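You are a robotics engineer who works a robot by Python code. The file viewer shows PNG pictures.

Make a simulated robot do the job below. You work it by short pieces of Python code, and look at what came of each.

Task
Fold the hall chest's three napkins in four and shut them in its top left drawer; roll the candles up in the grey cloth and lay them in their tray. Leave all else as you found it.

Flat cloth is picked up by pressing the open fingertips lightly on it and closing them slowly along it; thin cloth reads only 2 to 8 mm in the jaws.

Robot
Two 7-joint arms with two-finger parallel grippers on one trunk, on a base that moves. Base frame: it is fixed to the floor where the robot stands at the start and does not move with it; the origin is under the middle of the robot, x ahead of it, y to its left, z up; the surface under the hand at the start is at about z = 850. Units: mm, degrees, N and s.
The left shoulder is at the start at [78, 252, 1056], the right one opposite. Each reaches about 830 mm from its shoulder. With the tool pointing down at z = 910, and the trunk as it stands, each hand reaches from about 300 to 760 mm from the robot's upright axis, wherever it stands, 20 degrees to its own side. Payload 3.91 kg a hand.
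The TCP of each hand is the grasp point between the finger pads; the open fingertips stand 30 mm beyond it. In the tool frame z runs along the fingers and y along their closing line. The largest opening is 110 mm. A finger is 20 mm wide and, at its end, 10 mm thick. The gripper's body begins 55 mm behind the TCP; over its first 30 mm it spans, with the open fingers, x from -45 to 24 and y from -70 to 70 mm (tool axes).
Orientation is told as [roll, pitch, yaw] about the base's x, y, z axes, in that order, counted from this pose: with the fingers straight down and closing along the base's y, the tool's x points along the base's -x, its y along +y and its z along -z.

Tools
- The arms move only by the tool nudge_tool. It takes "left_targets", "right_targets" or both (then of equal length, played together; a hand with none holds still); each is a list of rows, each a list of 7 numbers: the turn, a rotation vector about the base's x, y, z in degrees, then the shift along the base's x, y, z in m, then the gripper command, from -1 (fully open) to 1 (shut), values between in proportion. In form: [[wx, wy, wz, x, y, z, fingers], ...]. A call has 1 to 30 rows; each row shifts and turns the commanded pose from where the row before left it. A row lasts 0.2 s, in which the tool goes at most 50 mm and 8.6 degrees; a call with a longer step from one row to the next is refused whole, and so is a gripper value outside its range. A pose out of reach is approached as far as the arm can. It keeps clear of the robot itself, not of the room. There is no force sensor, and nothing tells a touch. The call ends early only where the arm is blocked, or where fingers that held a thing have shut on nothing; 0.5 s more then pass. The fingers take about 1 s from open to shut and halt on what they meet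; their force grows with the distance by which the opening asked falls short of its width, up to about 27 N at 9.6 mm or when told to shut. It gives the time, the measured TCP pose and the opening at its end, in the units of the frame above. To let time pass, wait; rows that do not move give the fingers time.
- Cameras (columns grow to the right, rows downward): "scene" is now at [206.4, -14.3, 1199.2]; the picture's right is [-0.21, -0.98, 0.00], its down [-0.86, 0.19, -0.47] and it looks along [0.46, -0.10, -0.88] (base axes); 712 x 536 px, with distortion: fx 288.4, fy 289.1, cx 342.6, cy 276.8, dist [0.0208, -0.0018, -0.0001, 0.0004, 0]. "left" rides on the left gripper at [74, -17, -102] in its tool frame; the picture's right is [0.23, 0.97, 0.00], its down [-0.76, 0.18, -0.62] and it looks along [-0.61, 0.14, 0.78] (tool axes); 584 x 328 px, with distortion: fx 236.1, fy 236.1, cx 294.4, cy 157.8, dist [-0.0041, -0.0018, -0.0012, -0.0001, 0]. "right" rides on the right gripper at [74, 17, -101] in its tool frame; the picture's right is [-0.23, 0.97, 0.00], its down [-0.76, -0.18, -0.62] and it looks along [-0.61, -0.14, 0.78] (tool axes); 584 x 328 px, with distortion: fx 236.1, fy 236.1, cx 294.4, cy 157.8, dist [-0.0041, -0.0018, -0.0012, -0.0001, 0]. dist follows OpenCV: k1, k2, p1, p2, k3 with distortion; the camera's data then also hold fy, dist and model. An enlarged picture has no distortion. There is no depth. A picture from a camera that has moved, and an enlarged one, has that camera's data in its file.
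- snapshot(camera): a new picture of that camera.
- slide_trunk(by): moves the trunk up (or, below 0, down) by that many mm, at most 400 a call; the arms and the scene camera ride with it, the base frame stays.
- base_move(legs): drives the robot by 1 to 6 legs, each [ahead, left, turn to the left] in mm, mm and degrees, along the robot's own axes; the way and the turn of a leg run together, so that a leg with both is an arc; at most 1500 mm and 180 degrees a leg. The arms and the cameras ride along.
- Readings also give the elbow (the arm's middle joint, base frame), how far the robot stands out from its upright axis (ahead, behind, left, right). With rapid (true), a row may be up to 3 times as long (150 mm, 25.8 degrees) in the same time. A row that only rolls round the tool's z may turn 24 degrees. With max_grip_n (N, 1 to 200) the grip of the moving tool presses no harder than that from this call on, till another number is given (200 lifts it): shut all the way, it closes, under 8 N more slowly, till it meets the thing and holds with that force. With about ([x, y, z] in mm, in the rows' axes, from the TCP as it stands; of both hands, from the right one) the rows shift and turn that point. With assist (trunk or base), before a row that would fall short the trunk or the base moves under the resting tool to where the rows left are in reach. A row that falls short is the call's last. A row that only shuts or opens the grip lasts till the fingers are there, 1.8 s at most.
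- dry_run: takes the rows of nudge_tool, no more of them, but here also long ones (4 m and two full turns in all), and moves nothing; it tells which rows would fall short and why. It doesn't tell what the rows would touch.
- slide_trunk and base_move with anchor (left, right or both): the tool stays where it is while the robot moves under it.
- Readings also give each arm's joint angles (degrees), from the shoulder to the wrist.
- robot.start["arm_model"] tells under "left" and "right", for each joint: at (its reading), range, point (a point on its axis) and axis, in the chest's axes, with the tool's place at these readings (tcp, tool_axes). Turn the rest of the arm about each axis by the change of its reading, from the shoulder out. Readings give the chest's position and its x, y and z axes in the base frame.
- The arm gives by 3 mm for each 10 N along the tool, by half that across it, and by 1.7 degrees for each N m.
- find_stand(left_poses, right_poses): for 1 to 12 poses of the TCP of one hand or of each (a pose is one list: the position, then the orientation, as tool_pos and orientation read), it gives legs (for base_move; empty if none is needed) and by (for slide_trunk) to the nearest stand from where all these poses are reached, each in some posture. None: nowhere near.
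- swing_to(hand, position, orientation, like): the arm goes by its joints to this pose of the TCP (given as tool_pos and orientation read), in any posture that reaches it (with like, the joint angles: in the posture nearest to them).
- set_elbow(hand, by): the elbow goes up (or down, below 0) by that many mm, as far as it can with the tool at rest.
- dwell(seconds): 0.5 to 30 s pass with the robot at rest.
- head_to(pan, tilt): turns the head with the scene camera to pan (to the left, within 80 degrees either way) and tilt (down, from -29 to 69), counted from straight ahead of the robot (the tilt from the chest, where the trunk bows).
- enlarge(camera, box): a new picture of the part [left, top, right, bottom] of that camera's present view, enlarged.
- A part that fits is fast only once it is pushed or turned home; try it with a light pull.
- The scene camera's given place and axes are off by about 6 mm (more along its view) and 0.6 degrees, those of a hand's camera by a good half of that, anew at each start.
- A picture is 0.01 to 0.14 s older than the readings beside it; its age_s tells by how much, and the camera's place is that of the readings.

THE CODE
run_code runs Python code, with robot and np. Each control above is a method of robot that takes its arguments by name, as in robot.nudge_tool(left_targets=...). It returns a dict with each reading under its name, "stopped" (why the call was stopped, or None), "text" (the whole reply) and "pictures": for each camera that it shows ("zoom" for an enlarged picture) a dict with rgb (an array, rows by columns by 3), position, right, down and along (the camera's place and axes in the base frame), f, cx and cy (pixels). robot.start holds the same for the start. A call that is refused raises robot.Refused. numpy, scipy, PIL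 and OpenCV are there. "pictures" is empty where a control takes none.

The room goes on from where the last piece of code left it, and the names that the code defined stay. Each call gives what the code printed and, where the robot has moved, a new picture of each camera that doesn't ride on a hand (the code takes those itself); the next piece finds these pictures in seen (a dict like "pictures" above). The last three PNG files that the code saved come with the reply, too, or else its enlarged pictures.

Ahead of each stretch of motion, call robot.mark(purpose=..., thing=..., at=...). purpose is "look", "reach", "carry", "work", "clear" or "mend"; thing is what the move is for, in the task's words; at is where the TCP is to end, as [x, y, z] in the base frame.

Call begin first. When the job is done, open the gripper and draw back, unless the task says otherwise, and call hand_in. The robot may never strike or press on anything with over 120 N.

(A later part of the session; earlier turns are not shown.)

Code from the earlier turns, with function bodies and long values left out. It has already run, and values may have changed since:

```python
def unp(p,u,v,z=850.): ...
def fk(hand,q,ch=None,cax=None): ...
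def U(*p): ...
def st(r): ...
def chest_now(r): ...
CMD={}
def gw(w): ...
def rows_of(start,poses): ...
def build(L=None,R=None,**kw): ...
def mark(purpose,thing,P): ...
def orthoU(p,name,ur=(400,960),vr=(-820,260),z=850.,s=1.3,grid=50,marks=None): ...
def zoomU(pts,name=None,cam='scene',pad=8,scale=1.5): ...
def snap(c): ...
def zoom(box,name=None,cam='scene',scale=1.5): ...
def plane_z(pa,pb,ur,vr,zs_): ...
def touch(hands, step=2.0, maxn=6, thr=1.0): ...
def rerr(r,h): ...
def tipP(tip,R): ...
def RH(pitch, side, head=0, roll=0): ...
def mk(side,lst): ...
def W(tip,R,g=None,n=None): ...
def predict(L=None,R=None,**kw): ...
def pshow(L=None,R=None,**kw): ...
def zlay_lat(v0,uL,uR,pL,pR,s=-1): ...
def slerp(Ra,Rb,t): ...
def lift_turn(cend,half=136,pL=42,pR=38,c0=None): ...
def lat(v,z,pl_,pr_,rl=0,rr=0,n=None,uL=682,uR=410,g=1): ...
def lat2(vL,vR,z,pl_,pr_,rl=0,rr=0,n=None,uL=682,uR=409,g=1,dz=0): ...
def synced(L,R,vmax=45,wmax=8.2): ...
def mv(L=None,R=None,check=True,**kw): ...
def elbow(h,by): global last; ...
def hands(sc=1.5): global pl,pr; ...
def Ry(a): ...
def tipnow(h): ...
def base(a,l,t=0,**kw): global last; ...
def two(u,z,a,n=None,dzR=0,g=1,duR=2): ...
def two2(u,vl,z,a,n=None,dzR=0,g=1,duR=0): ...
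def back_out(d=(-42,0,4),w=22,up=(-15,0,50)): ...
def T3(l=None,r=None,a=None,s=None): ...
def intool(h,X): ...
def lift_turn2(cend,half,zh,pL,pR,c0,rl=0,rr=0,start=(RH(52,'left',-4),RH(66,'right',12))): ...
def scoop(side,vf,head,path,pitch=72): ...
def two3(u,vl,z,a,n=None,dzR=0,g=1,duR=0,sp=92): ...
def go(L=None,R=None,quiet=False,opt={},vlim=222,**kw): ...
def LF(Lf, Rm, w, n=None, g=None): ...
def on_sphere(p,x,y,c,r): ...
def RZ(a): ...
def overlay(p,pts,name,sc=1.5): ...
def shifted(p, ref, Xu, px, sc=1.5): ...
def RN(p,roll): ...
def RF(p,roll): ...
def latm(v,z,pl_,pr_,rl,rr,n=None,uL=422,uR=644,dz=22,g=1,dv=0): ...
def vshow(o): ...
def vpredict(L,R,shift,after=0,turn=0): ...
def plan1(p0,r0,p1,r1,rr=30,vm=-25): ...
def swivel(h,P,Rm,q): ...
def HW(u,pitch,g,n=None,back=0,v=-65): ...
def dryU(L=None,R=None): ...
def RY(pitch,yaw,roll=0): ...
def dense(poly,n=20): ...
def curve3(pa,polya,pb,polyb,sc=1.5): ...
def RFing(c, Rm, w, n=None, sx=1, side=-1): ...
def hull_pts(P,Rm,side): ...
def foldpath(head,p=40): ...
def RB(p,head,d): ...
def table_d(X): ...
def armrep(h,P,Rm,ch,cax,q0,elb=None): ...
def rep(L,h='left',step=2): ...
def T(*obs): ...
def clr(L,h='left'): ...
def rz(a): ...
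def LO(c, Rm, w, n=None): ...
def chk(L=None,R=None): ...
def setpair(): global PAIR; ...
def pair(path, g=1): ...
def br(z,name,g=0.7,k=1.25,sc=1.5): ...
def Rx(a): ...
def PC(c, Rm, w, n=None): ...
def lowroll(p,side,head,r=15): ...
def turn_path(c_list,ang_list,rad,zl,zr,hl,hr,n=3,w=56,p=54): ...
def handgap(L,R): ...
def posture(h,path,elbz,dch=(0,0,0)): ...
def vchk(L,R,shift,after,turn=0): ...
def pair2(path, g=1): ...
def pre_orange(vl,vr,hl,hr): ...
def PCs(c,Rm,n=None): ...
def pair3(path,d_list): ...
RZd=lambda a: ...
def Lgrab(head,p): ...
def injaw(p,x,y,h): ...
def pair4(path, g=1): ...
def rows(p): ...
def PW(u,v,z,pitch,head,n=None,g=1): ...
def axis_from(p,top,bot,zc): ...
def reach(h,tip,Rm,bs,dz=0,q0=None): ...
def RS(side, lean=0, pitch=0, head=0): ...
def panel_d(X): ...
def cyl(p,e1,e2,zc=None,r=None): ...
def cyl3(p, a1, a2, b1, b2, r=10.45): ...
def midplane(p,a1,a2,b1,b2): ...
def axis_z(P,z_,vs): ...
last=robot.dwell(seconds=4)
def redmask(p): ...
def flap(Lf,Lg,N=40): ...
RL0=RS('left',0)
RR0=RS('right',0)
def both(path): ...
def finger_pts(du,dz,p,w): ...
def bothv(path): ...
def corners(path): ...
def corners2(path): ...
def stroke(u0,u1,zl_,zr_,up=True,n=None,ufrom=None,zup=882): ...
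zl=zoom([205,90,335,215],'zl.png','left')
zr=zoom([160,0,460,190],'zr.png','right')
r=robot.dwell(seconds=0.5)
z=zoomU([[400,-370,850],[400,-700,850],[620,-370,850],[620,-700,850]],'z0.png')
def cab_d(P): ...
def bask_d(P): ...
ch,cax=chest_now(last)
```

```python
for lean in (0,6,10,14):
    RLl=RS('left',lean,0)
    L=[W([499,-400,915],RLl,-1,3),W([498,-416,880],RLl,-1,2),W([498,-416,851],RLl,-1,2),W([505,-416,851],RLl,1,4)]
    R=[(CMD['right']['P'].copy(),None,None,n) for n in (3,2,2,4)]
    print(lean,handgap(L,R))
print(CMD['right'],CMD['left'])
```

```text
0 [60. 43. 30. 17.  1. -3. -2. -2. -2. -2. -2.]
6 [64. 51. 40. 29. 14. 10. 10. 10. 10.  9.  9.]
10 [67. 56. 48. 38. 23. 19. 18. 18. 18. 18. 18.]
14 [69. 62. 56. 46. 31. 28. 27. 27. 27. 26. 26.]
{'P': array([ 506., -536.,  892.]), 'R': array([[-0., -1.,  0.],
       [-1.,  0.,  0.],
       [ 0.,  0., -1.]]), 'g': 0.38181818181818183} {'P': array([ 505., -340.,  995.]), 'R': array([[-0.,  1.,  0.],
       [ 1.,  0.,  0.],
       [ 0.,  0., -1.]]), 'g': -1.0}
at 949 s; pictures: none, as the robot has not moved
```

```python
RLl=RS('left',7,0)
mark('mend','left end of the rolled grey cloth',[498,-412,879])
L=[W([499,-400,912],RLl,gw(106),3),W([498,-416,878],RLl,gw(106),2),W([498,-416,855],RLl,gw(104),2),W([498,-416,849.3],RLl,gw(100),1)]
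r=mv(L,None,opt={'max_grip_n':200}); st(r)
pl=snap('left'); zl=zoom([140,0,440,190],'zl.png','left')
z=zoomU([[400,-370,850],[400,-700,850],[620,-370,850],[620,-700,850]],'z0.png')
```

```text
left t 951.3 at [ 499.6 -411.2  879.9] err [1.6 1.1 0.8] rot err [-0.3  0.1  0.1] w 99.4 elbow [ 513. -128. 1234.] q [ 114.   19. -125.  118.   78.  -51.   10.]
stopped None; time_s 951.3; robot x, y, heading [109.4, -477.4, -5.0]; stands out [420.0, 280.0, 400.0, 440.0]; chest position [129.4, -481.2, 1219.1]; chest axes [[0.9503, -0.0801, -0.3009], [0.084, 0.9965, -0.0001], [0.2998, -0.0251, 0.9537]]; trunk travel left (down, up) [-469.0, 45.0]; head pan, tilt [5.0, 51.9]; 
left uvz [ 499.6 -411.2  879.9] ori [-0.1, -7.3, -95.2] w 99.4 elbow [ 513. -128. 1234.] q [114.4, 18.9, -124.8, 117.8, 78.5, -51.1, 10.1]
right uvz [ 507.2 -535.8  897.1] ori [0.1, -0.2, 84.8] w 36.8 elbow [ 466. -842. 1060.] q [77.1, 26.9, -80.8, 117.6, 63.7, -97.4, -2.9]
at 951 s; pictures: scene, zl.png, z0.png
```

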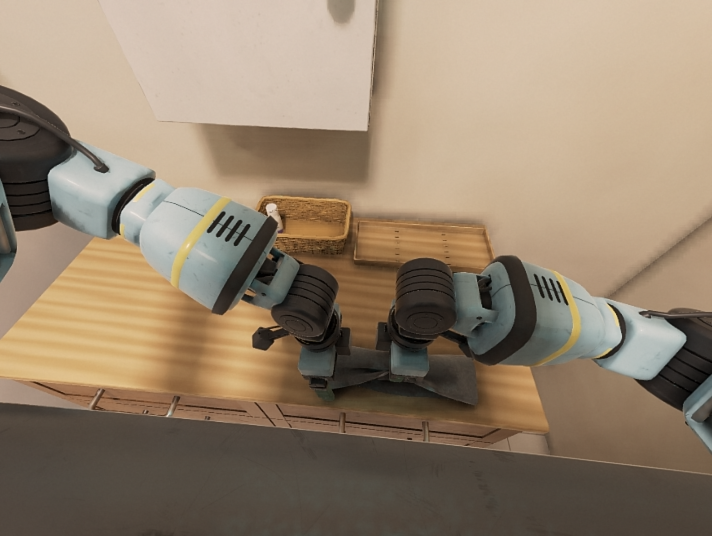

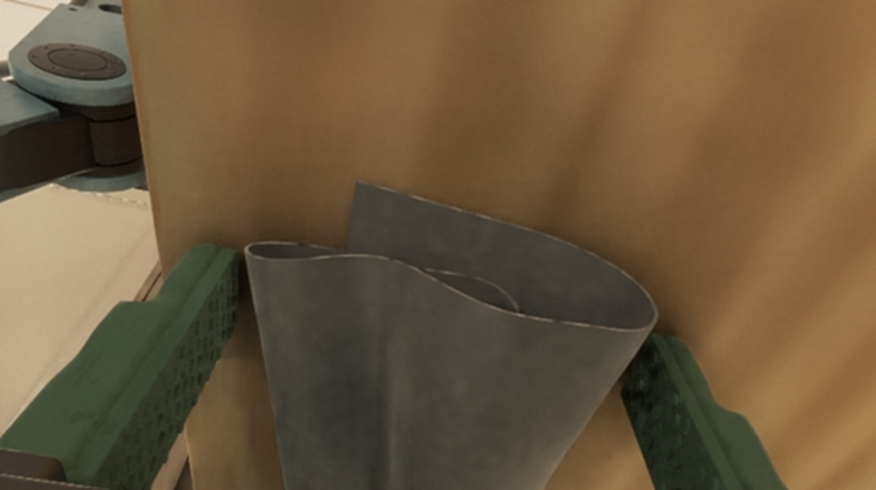

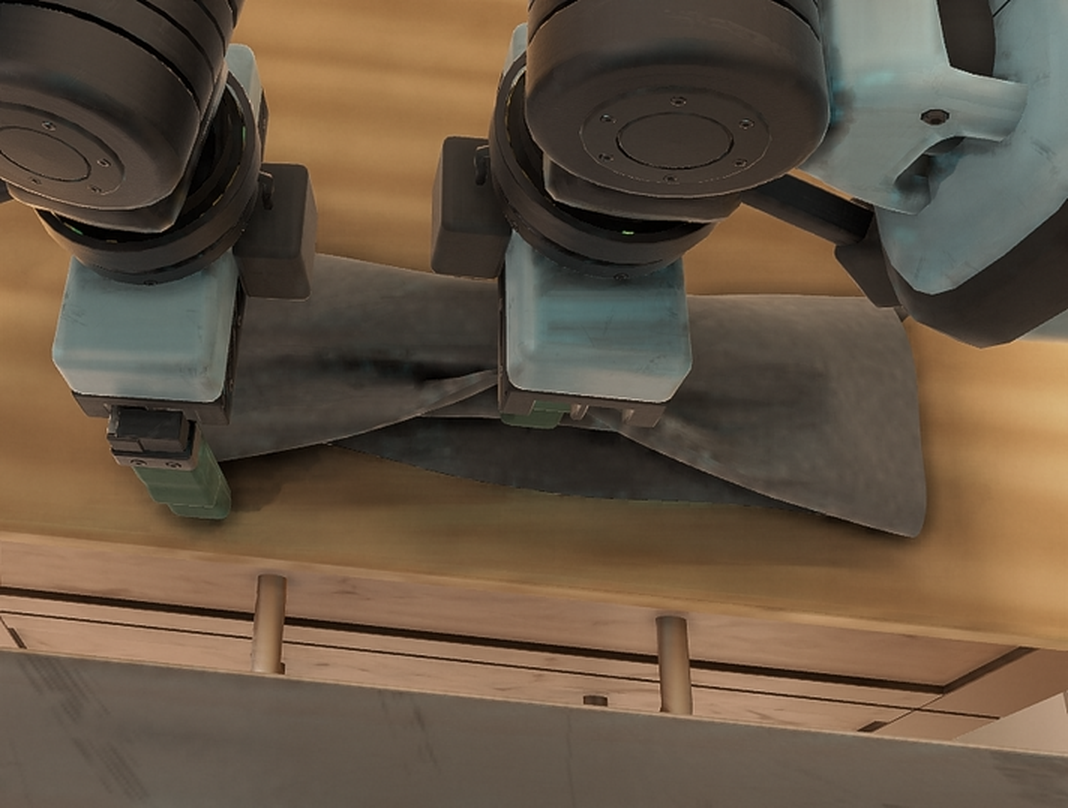

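```python
mark('reach','left end of the rolled grey cloth',[505,-413,878])
L=[W([499,-417,847.9],RLl,gw(90),1),W([505,-417.5,847.9],RLl,1,10),W([505,-417.5,847.9],RLl,1,1)]
r=mv(L,None); st(r)
pl=snap('left'); zl=zoom([170,0,420,190],'zl.png','left')
z=zoomU([[400,-370,850],[400,-700,850],[620,-370,850],[620,-700,850]],'z0.png')
```

```text
left t 955.9 at [ 505.6 -412.7  879.5] err [0.6 1.2 1.8] rot err [-0.4  0.2  0.1] w 6.6 elbow [ 513. -128. 1233.] q [ 114.   19. -124.  116.   80.  -51.    8.]
stopped None; time_s 955.9; robot x, y, heading [109.4, -477.4, -5.0]; stands out [430.0, 280.0, 400.0, 440.0]; chest position [129.0, -481.2, 1219.0]; chest axes [[0.9504, -0.0801, -0.3006], [0.084, 0.9965, -0.0001], [0.2996, -0.0252, 0.9537]]; trunk travel left (down, up) [-469.0, 45.0]; head pan, tilt [5.0, 51.9]; 
left uvz [ 505.6 -412.7  879.5] ori [-0.2, -7.4, -95.2] w 6.6 elbow [ 513. -128. 1233.] q [114.1, 18.9, -124.5, 116.5, 79.5, -51.0, 8.5]
right uvz [ 507.  -535.6  897. ] ori [-0.1, -0.2, 84.9] w 37.1 elbow [ 466. -842. 1060.] q [77.1, 27.0, -80.8, 117.7, 63.5, -97.3, -3.0]
at 959 s; pictures: scene, zl.png, z0.png
```

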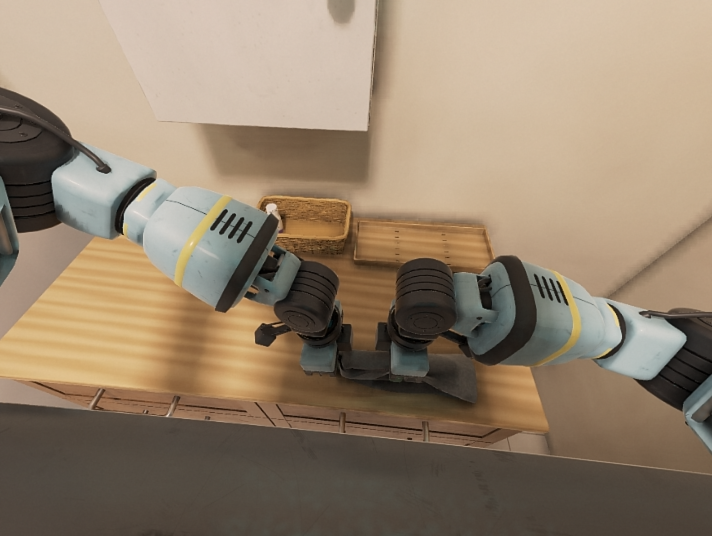

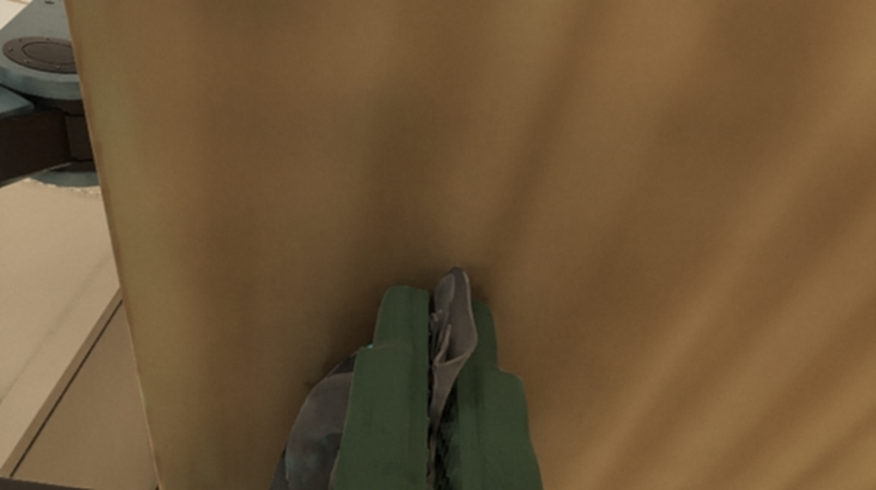

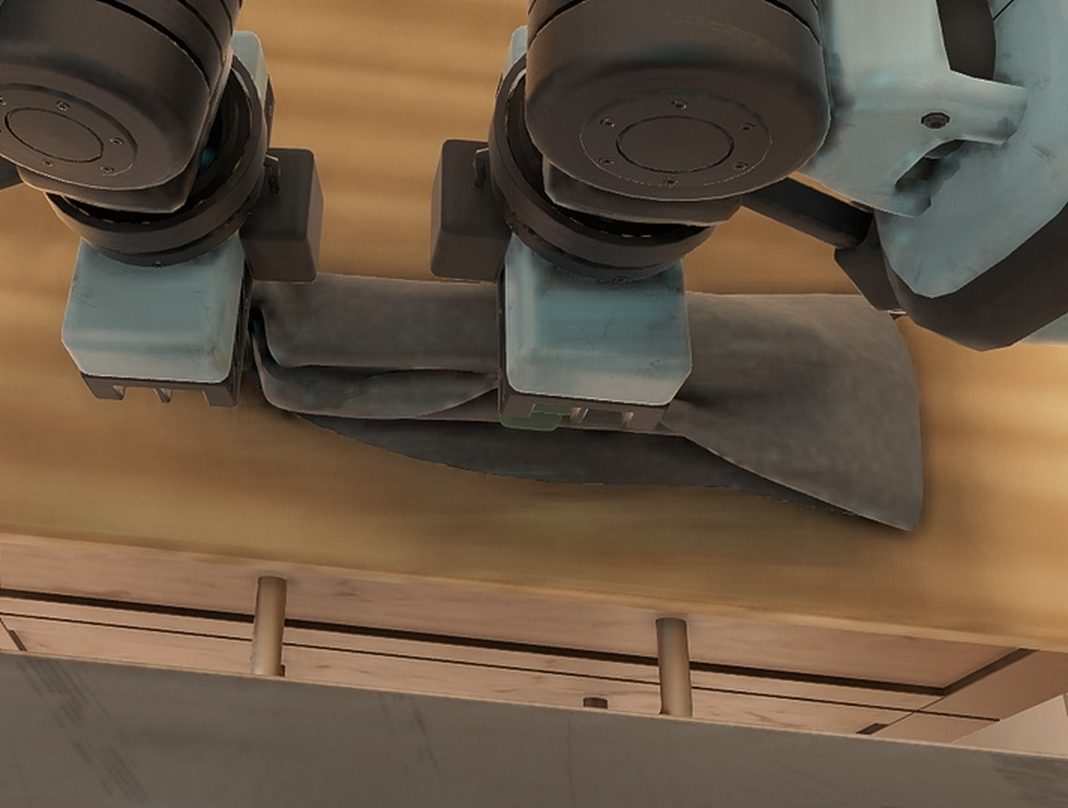

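```python
mark('reach','right end of the rolled grey cloth',[501,-661,888])
R=[W([506,-536,868],RR0,gw(46),2),W([504,-545,871],RR0,gw(96),3),W([500,-661,866],RR0,gw(106),4)]
r=mv(None,R,opt={'max_grip_n':200}); st(r)
pr=snap('right'); zr=zoom([160,0,460,190],'zr.png','right')
z=zoomU([[400,-370,850],[400,-700,850],[620,-370,850],[620,-700,850]],'z0.png')
```

```text
right t 962.1 at [ 500.7 -661.1  897. ] err [ 0.7 -0.1  1. ] rot err [-0.1  0.  -0.1] w 106.8 elbow [ 400. -952. 1092.] q [ 75.  50. -79. 128.  65. -91. -14.]
stopped None; time_s 962.1; robot x, y, heading [109.4, -477.4, -5.0]; stands out [430.0, 280.0, 400.0, 550.0]; chest position [129.1, -481.2, 1220.1]; chest axes [[0.9514, -0.0802, -0.2974], [0.084, 0.9965, -0.0001], [0.2964, -0.0249, 0.9547]]; trunk travel left (down, up) [-469.0, 45.0]; head pan, tilt [5.0, 51.9]; 
left uvz [ 507.3 -413.2  879.5] ori [0.0, -7.5, -95.2] w 4.2 elbow [ 512. -128. 1234.] q [113.8, 18.9, -124.6, 116.1, 79.3, -50.8, 8.4]
right uvz [ 500.7 -661.1  897. ] ori [0.0, 0.1, 84.6] w 106.8 elbow [ 400. -952. 1092.] q [75.0, 49.8, -78.8, 127.6, 65.3, -91.4, -13.9]
at 962 s; pictures: scene, zr.png, z0.png
```

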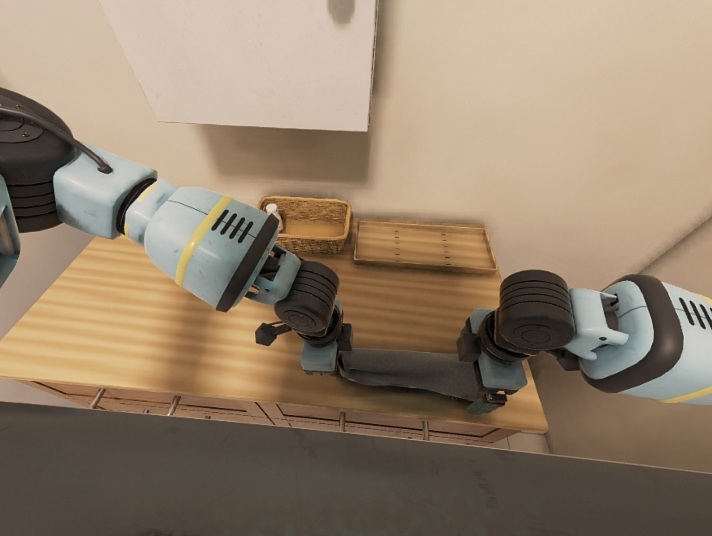

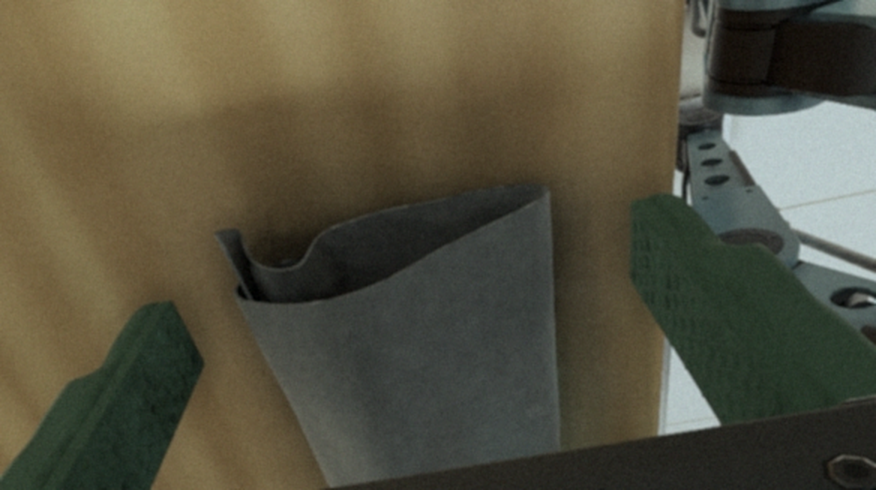

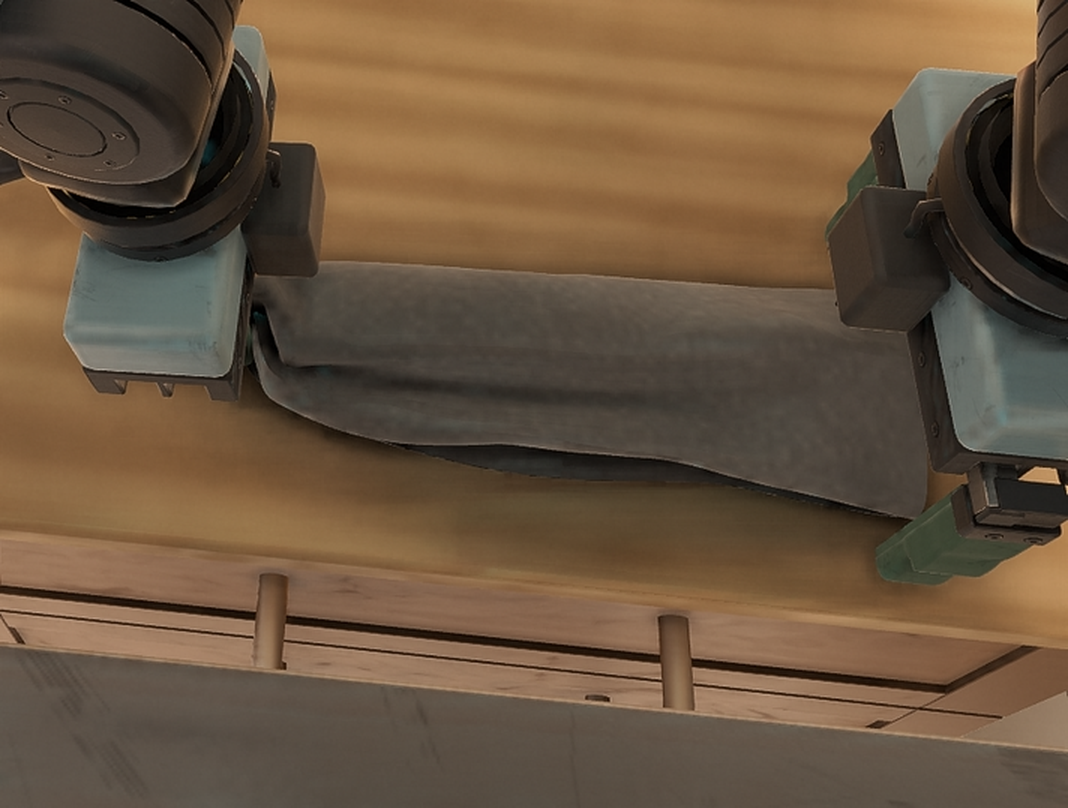

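```python
for nm,(x,y,zs) in dict(nose=(547,187,(852,858)),innerbottom=(400,208,(850,855)),dip=(285,267,(850,860,870)),innercorner=(220,232,(860,870,880)),outerfar=(238,293,(860,870)),top=(320,301,(870,880,888)),top2=(450,241,(862,870))).items():
    print(nm,[U(unp(zr,x/1.5,y/1.5,zz)).round(1).tolist() for zz in zs])
print(T((z,915,516),(zr,547,187)))
zr2=zoom([225,65,360,135],'zr.png','right')
zz_=zoomU([[450,-420,850],[450,-690,850],[550,-420,890],[550,-690,890]],'z0.png')
from PIL import Image
a=zz_['rgb'].astype(float); a=np.clip((a-45)*3.2,0,255).astype(np.uint8); Image.fromarray(a).resize((int(a.shape[1]*1.5),int(a.shape[0]*1.5))).save('z1.png')
```

```text
nose [[461.9, -672.7, 852.0], [462.8, -675.0, 858.0]]
innerbottom [[496.7, -674.7, 850.0], [496.2, -676.6, 855.0]]
dip [[529.3, -666.2, 850.0], [526.1, -670.5, 860.0], [523.0, -674.7, 870.0]]
innercorner [[537.9, -682.2, 860.0], [533.9, -685.6, 870.0], [529.9, -689.0, 880.0]]
outerfar [[539.9, -666.4, 860.0], [535.8, -671.0, 870.0]]
top [[517.9, -664.8, 870.0], [515.2, -669.9, 880.0], [513.0, -673.9, 888.0]]
top2 [[486.1, -669.0, 862.0], [485.9, -672.6, 870.0]]
(array([ 462.7, -673.6,  855. ]), array([0.5, 0.5]))
at 962 s; pictures: zr.png, z0.png, z1.png
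```

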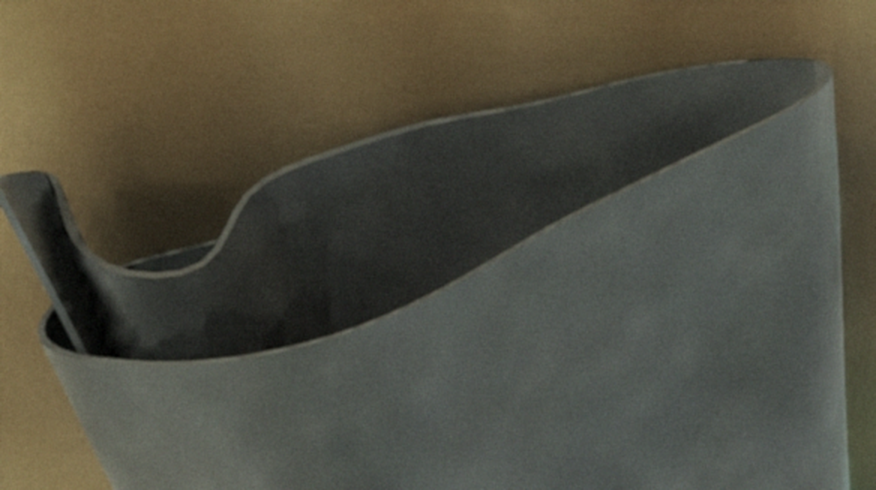

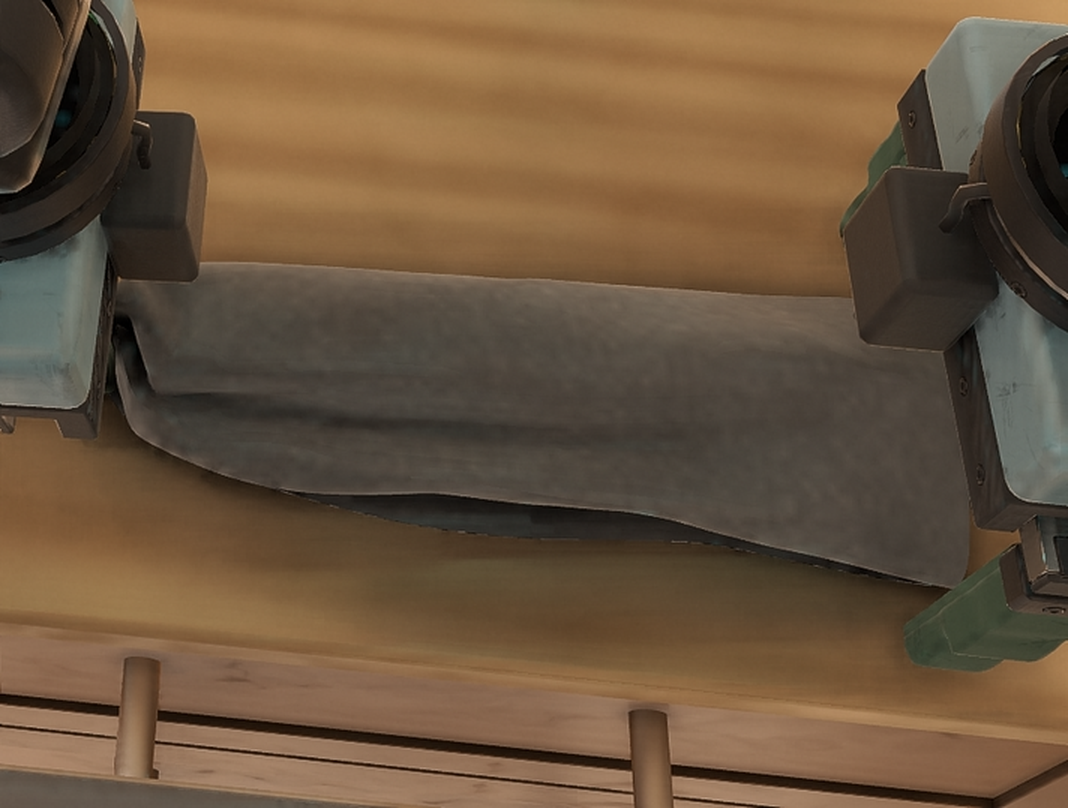

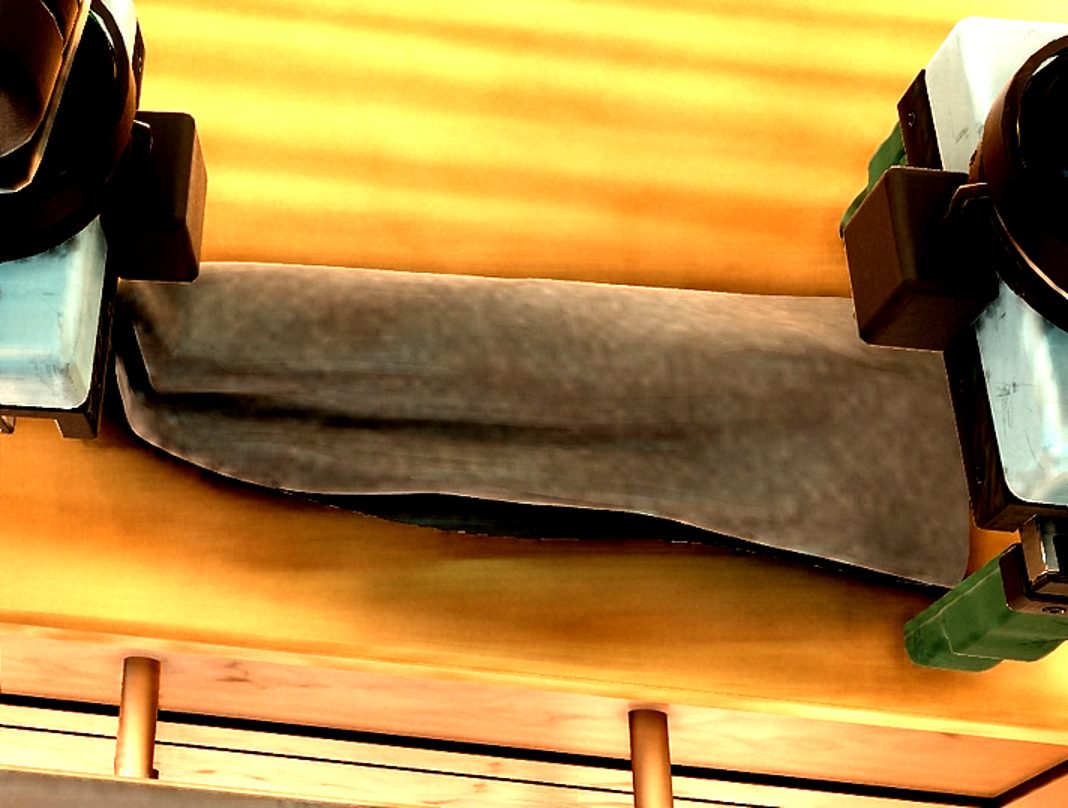

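```python
mark('reach','right end of the rolled grey cloth',[507,-658,877])
R=[W([500,-658,852],RR0,gw(100),2),W([500,-658,847.0],RR0,gw(90),1),W([506.5,-658,847.0],RR0,1,10),W([506.5,-658,847.0],RR0,1,1)]
r=mv(None,R,opt={'max_grip_n':10}); st(r)
pr=snap('right'); zr=zoom([190,20,430,170],'zr.png','right')
z=zoomU([[400,-370,850],[400,-700,850],[620,-370,850],[620,-700,850]],'z0.png')
```

```text
right t 971.5 at [ 507.2 -658.4  878.4] err [ 0.7 -0.4  1.4] rot err [-0.3  0.   0. ] w 10.1 elbow [ 401. -947. 1083.] q [ 73.  48. -80. 125.  63. -90. -15.]
stopped None; time_s 971.5; robot x, y, heading [109.4, -477.4, -5.0]; stands out [430.0, 280.0, 400.0, 550.0]; chest position [128.7, -481.3, 1220.1]; chest axes [[0.9515, -0.0802, -0.2971], [0.084, 0.9965, 0.0], [0.2961, -0.025, 0.9548]]; trunk travel left (down, up) [-469.0, 45.0]; head pan, tilt [5.0, 51.9]; 
left uvz [ 507.3 -413.2  879.5] ori [0.0, -7.5, -95.2] w 4.2 elbow [ 512. -128. 1234.] q [113.8, 18.8, -124.6, 116.1, 79.3, -50.8, 8.4]
right uvz [ 507.2 -658.4  878.4] ori [0.0, 0.3, 84.7] w 10.1 elbow [ 401. -947. 1083.] q [73.4, 48.4, -79.7, 124.7, 63.0, -90.0, -15.3]
at 972 s; pictures: scene, zr.png, z0.png
```

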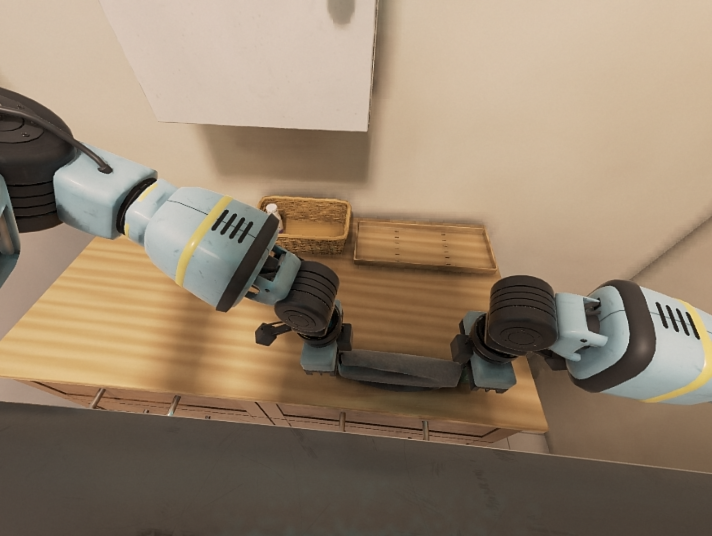

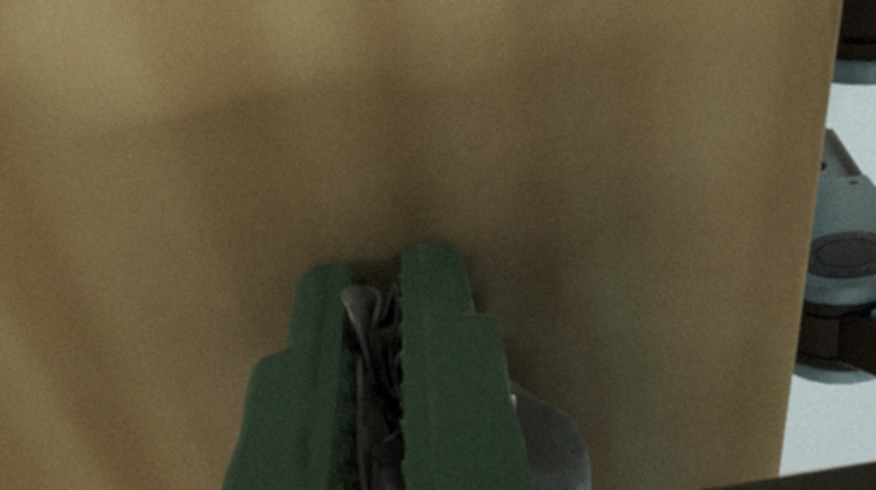

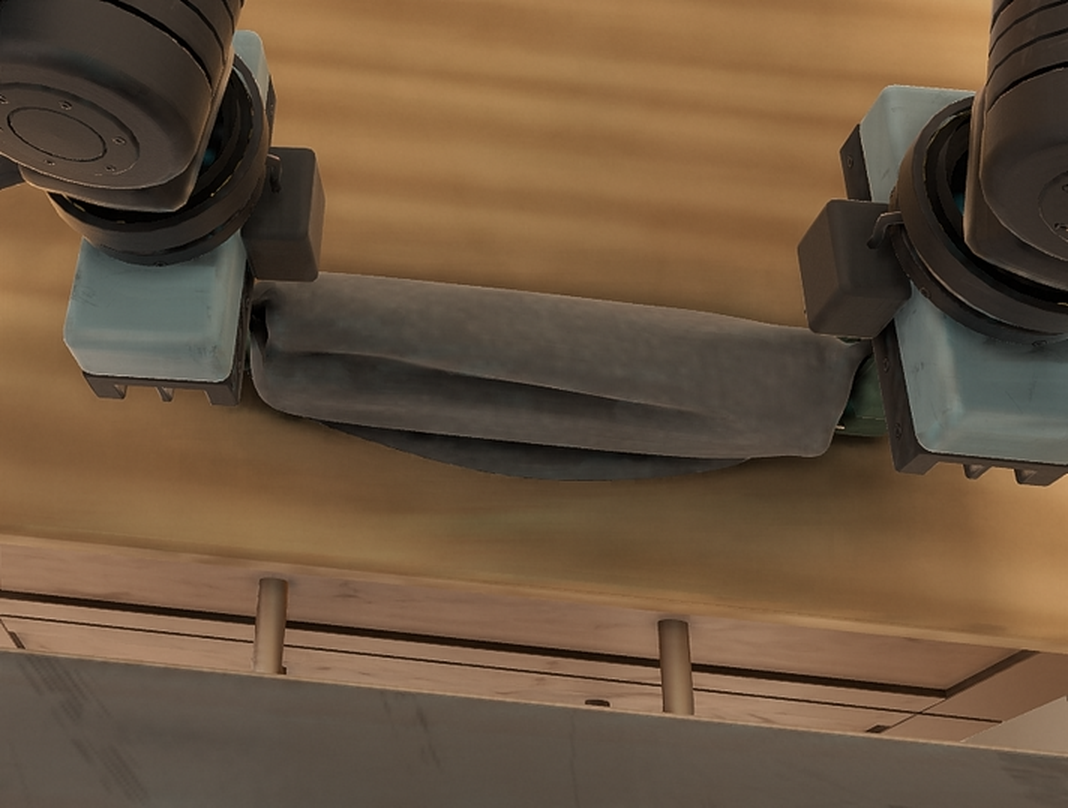

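```python
mark('carry','the candles rolled in the grey cloth',[512,-658,912])
L=[W([506.5,-417.5,850],RLl,1,3),W([513,-418,882],RLl,1,5)]
R=[W([506.5,-658,849],RR0,1,3),W([513,-657,881],RR0,1,5)]
r=mv(L,R,opt={'max_grip_n':200}); st(r)
zl=zoom([170,40,420,200],'zl.png','left'); zr=zoom([190,20,430,190],'zr.png','right')
z=zoomU([[400,-370,850],[400,-700,850],[620,-370,850],[620,-700,850]],'z0.png')
```

```text
left t 974.4 at [ 514.9 -412.7  911.2] err [ 1.9  1.6 -0.6] rot err [-0.4  0.1  0.1] w 4.2 elbow [ 508. -122. 1257.] q [ 118.   20. -123.  117.   85.  -52.    6.]
right t 974.4 at [ 513.9 -657.7  912.4] err [ 0.9 -0.7  1.4] rot err [-0.3 -0.   0.1] w 7.7 elbow [ 410. -947. 1100.] q [ 78.  49. -78. 126.  68. -93. -14.]
stopped None; time_s 974.4; robot x, y, heading [109.4, -477.4, -5.0]; stands out [430.0, 280.0, 410.0, 550.0]; chest position [129.4, -481.4, 1220.0]; chest axes [[0.9513, -0.0802, -0.2978], [0.084, 0.9965, 0.0001], [0.2967, -0.0251, 0.9546]]; trunk travel left (down, up) [-469.0, 45.0]; head pan, tilt [5.0, 51.9]; 
left uvz [ 514.9 -412.7  911.2] ori [-0.1, -7.4, -95.2] w 4.2 elbow [ 508. -122. 1257.] q [117.8, 19.9, -122.8, 117.1, 84.8, -52.3, 5.6]
right uvz [ 513.9 -657.7  912.4] ori [0.0, 0.3, 84.8] w 7.7 elbow [ 410. -947. 1100.] q [77.7, 48.6, -78.2, 126.2, 68.0, -92.8, -14.5]
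at 974 s; pictures: scene, zl.png, zr.png, z0.png
```

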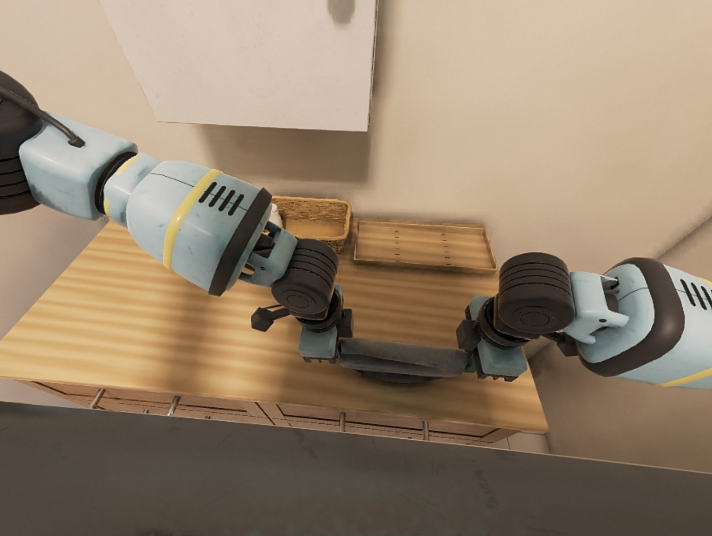

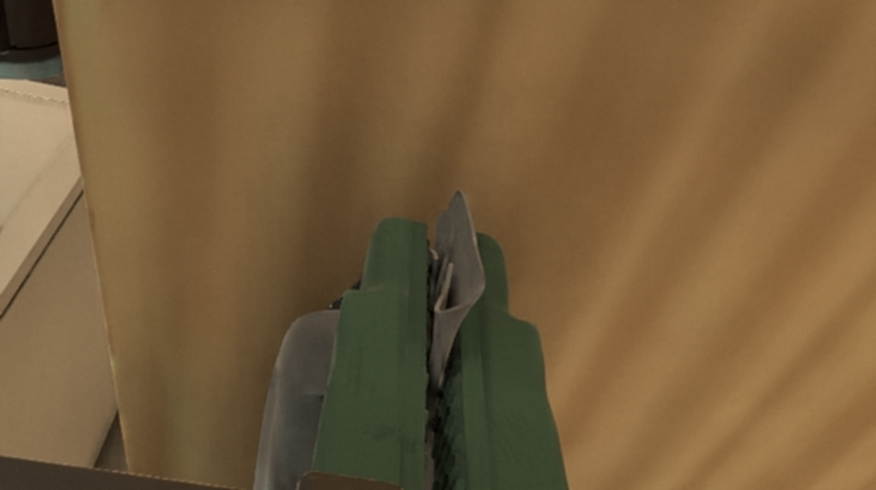

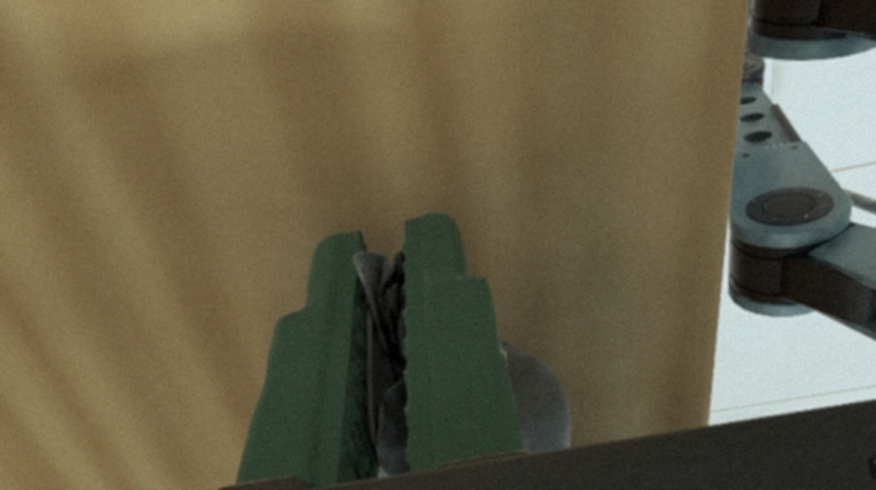

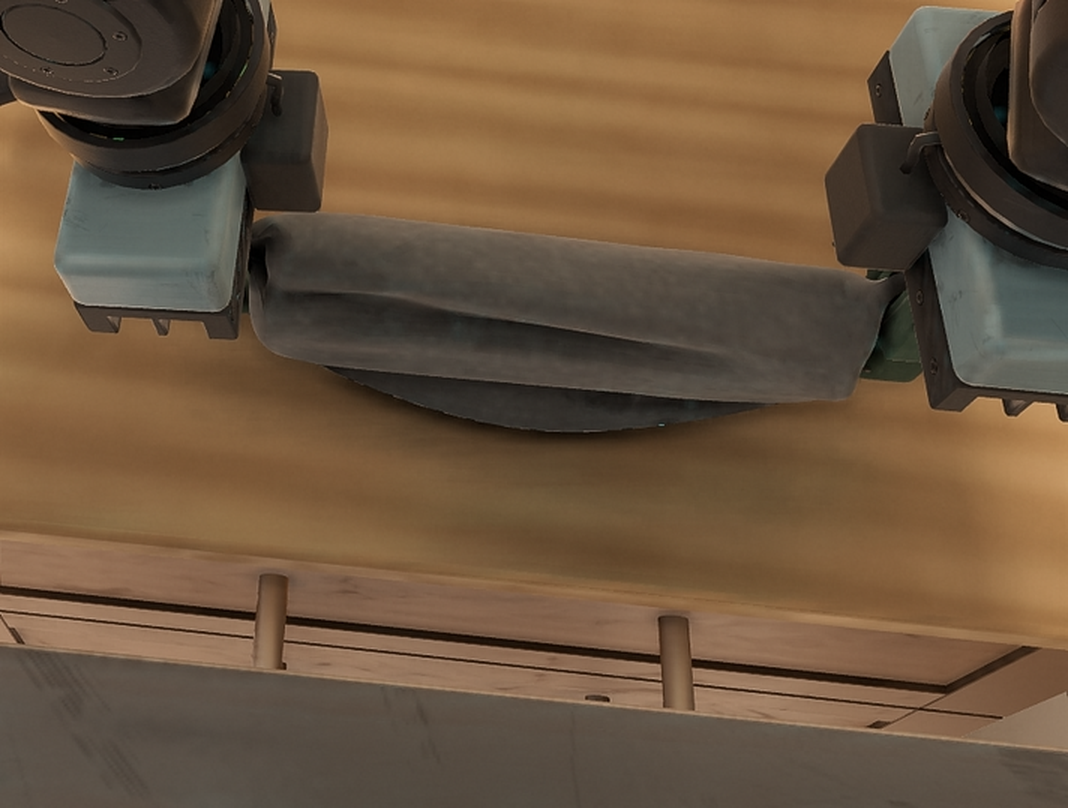

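```python
def RLp(p): return RS('left',7,p)
def RRp(p): return RS('right',0,p)
zt=zoomU([[750,-430,850],[750,-790,850],[900,-430,870],[900,-790,870]],'zt.png')
orthoU(zt,'o.png',(730,930),(-800,-420),z=869.,s=2.4,grid=20)
L=[W([560,-432,897],RLp(5),1,3),W([740,-482,908],RLp(22),1,8),W([822,-491,903],RLp(30),1,5)]
R=[W([559,-671,896],RRp(5),1,3),W([736,-721,907],RRp(22),1,8),W([817,-730,902],RRp(30),1,5)]
Lf=L+[W([850,-491,864],RLp(32),1,4)]; Rf=R+[W([845,-730,863],RRp(32),1,4)]
chk(Lf,Rf)
L_,R_=synced(Lf,Rf); o=predict(L_,R_); ps_=build(L_,R_); ch,cax=chest_now(last)
print('cab',min(cab_d(fk('left',q,ch,cax)[0][5]).min() for q in o['left']['Q']),'q end',o['left']['Q'][-1].round(),'bask',bask_d(np.concatenate([hull_pts(P,Rm,'left') for P,Rm,g in ps_['left']])).min())
d=robot.dry_run(**{h+'_targets':rows_of(CMD[h],ps_[h]) for h in ps_}); print(d['text'][:300])
```

```text
left err 0.0 fore-panel 296 wrist-table/panel [154. 233.] hull panel 125.0 table 46.0 low v None | elbow v -280.0 -130.0 end [ 514. -280. 1163.] q2 -7.0 q4 115.0 q6 -53.0 -41.0 q7 -30.0 5.0
right err 0.0 fore-panel 287 wrist-table/panel [154. 233.] hull panel 127.0 table 48.0 low v None | elbow v -952.0 -881.0 end [ 463. -881. 1098.] q2 34.0 q4 125.0 q6 -92.0 -57.0 q7 -48.0 -16.0
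cab 98.30775817632987 q end [ 101.   -7. -120.   41.   82.  -41.  -30.] bask 46.37471265042191
every row is in reach
at 974 s; pictures: scene, zt.png, o.png
```

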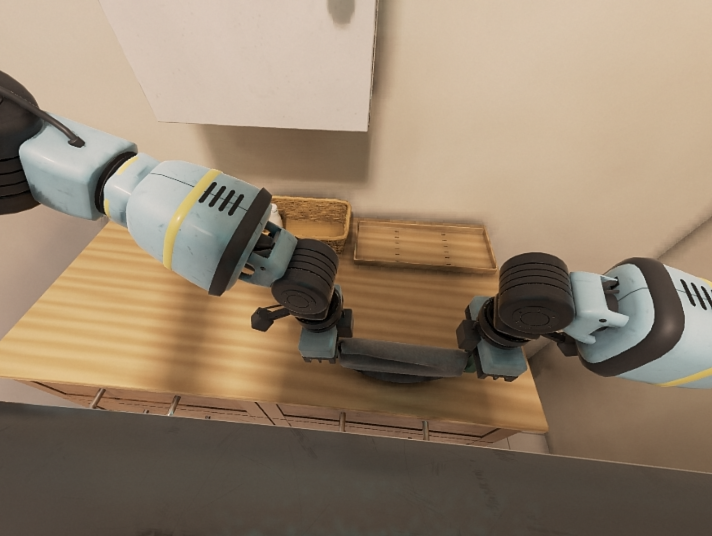

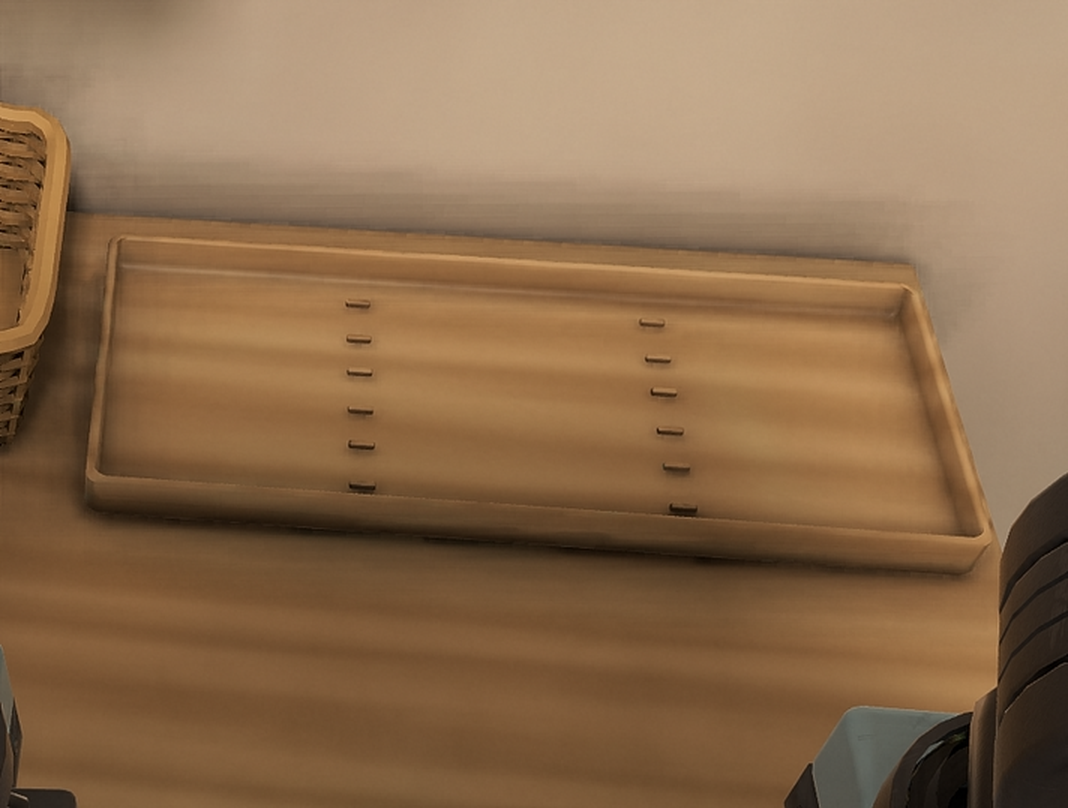

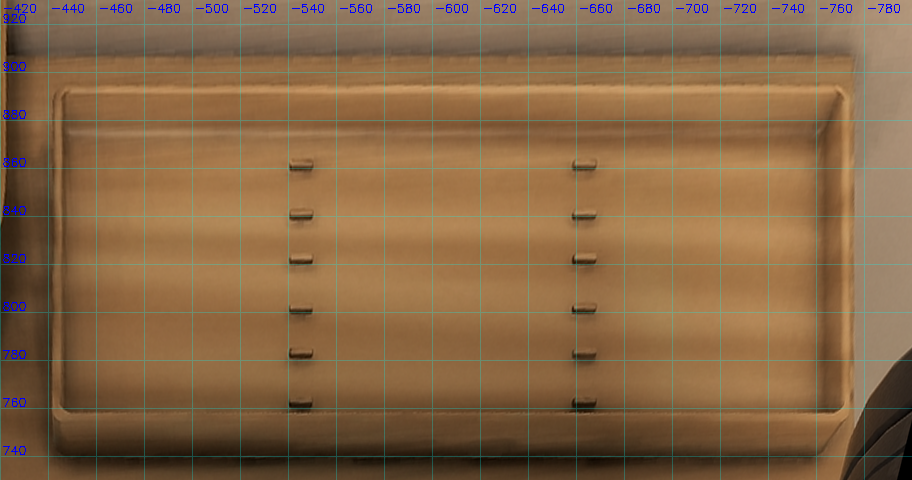

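```python
mark('carry','the rolled-up candles to their tray',[802,-730,928])
r=mv(L,R); st(r)
hands()
z=zoomU([[740,-430,850],[740,-790,850],[900,-430,900],[900,-790,900]],'z0.png')
```

```text
left t 978.1 at [ 810.2 -484.8  928.1] err [ 3.1  2.5 -0.7] rot err [-0.1 -0.1  0.1] w 3.8 elbow [ 523. -248. 1204.] q [ 108.   -2. -119.   56.   80.  -46.  -22.]
right t 978.1 at [ 803.4 -731.5  928.4] err [ 1.4 -1.5  0.4] rot err [-0.4  0.2 -0.1] w 6.6 elbow [ 453. -903. 1112.] q [ 84.  39. -74.  80.  51. -66. -46.]
stopped None; time_s 978.1; robot x, y, heading [109.4, -477.4, -5.0]; stands out [680.0, 280.0, 320.0, 510.0]; chest position [129.6, -481.5, 1220.0]; chest axes [[0.9512, -0.0801, -0.298], [0.084, 0.9965, 0.0001], [0.2969, -0.0251, 0.9546]]; trunk travel left (down, up) [-469.0, 45.0]; head pan, tilt [5.0, 51.9]; 
left uvz [ 810.2 -484.8  928.1] ori [30.3, -6.2, -98.7] w 3.8 elbow [ 523. -248. 1204.] q [108.0, -1.7, -118.8, 56.3, 80.3, -45.5, -22.5]
right uvz [ 803.4 -731.5  928.4] ori [-29.8, 0.4, 84.6] w 6.6 elbow [ 453. -903. 1112.] q [83.9, 38.9, -73.6, 80.3, 51.4, -66.0, -45.7]
at 978 s; pictures: scene, l0.png, r0.png, z0.png
```

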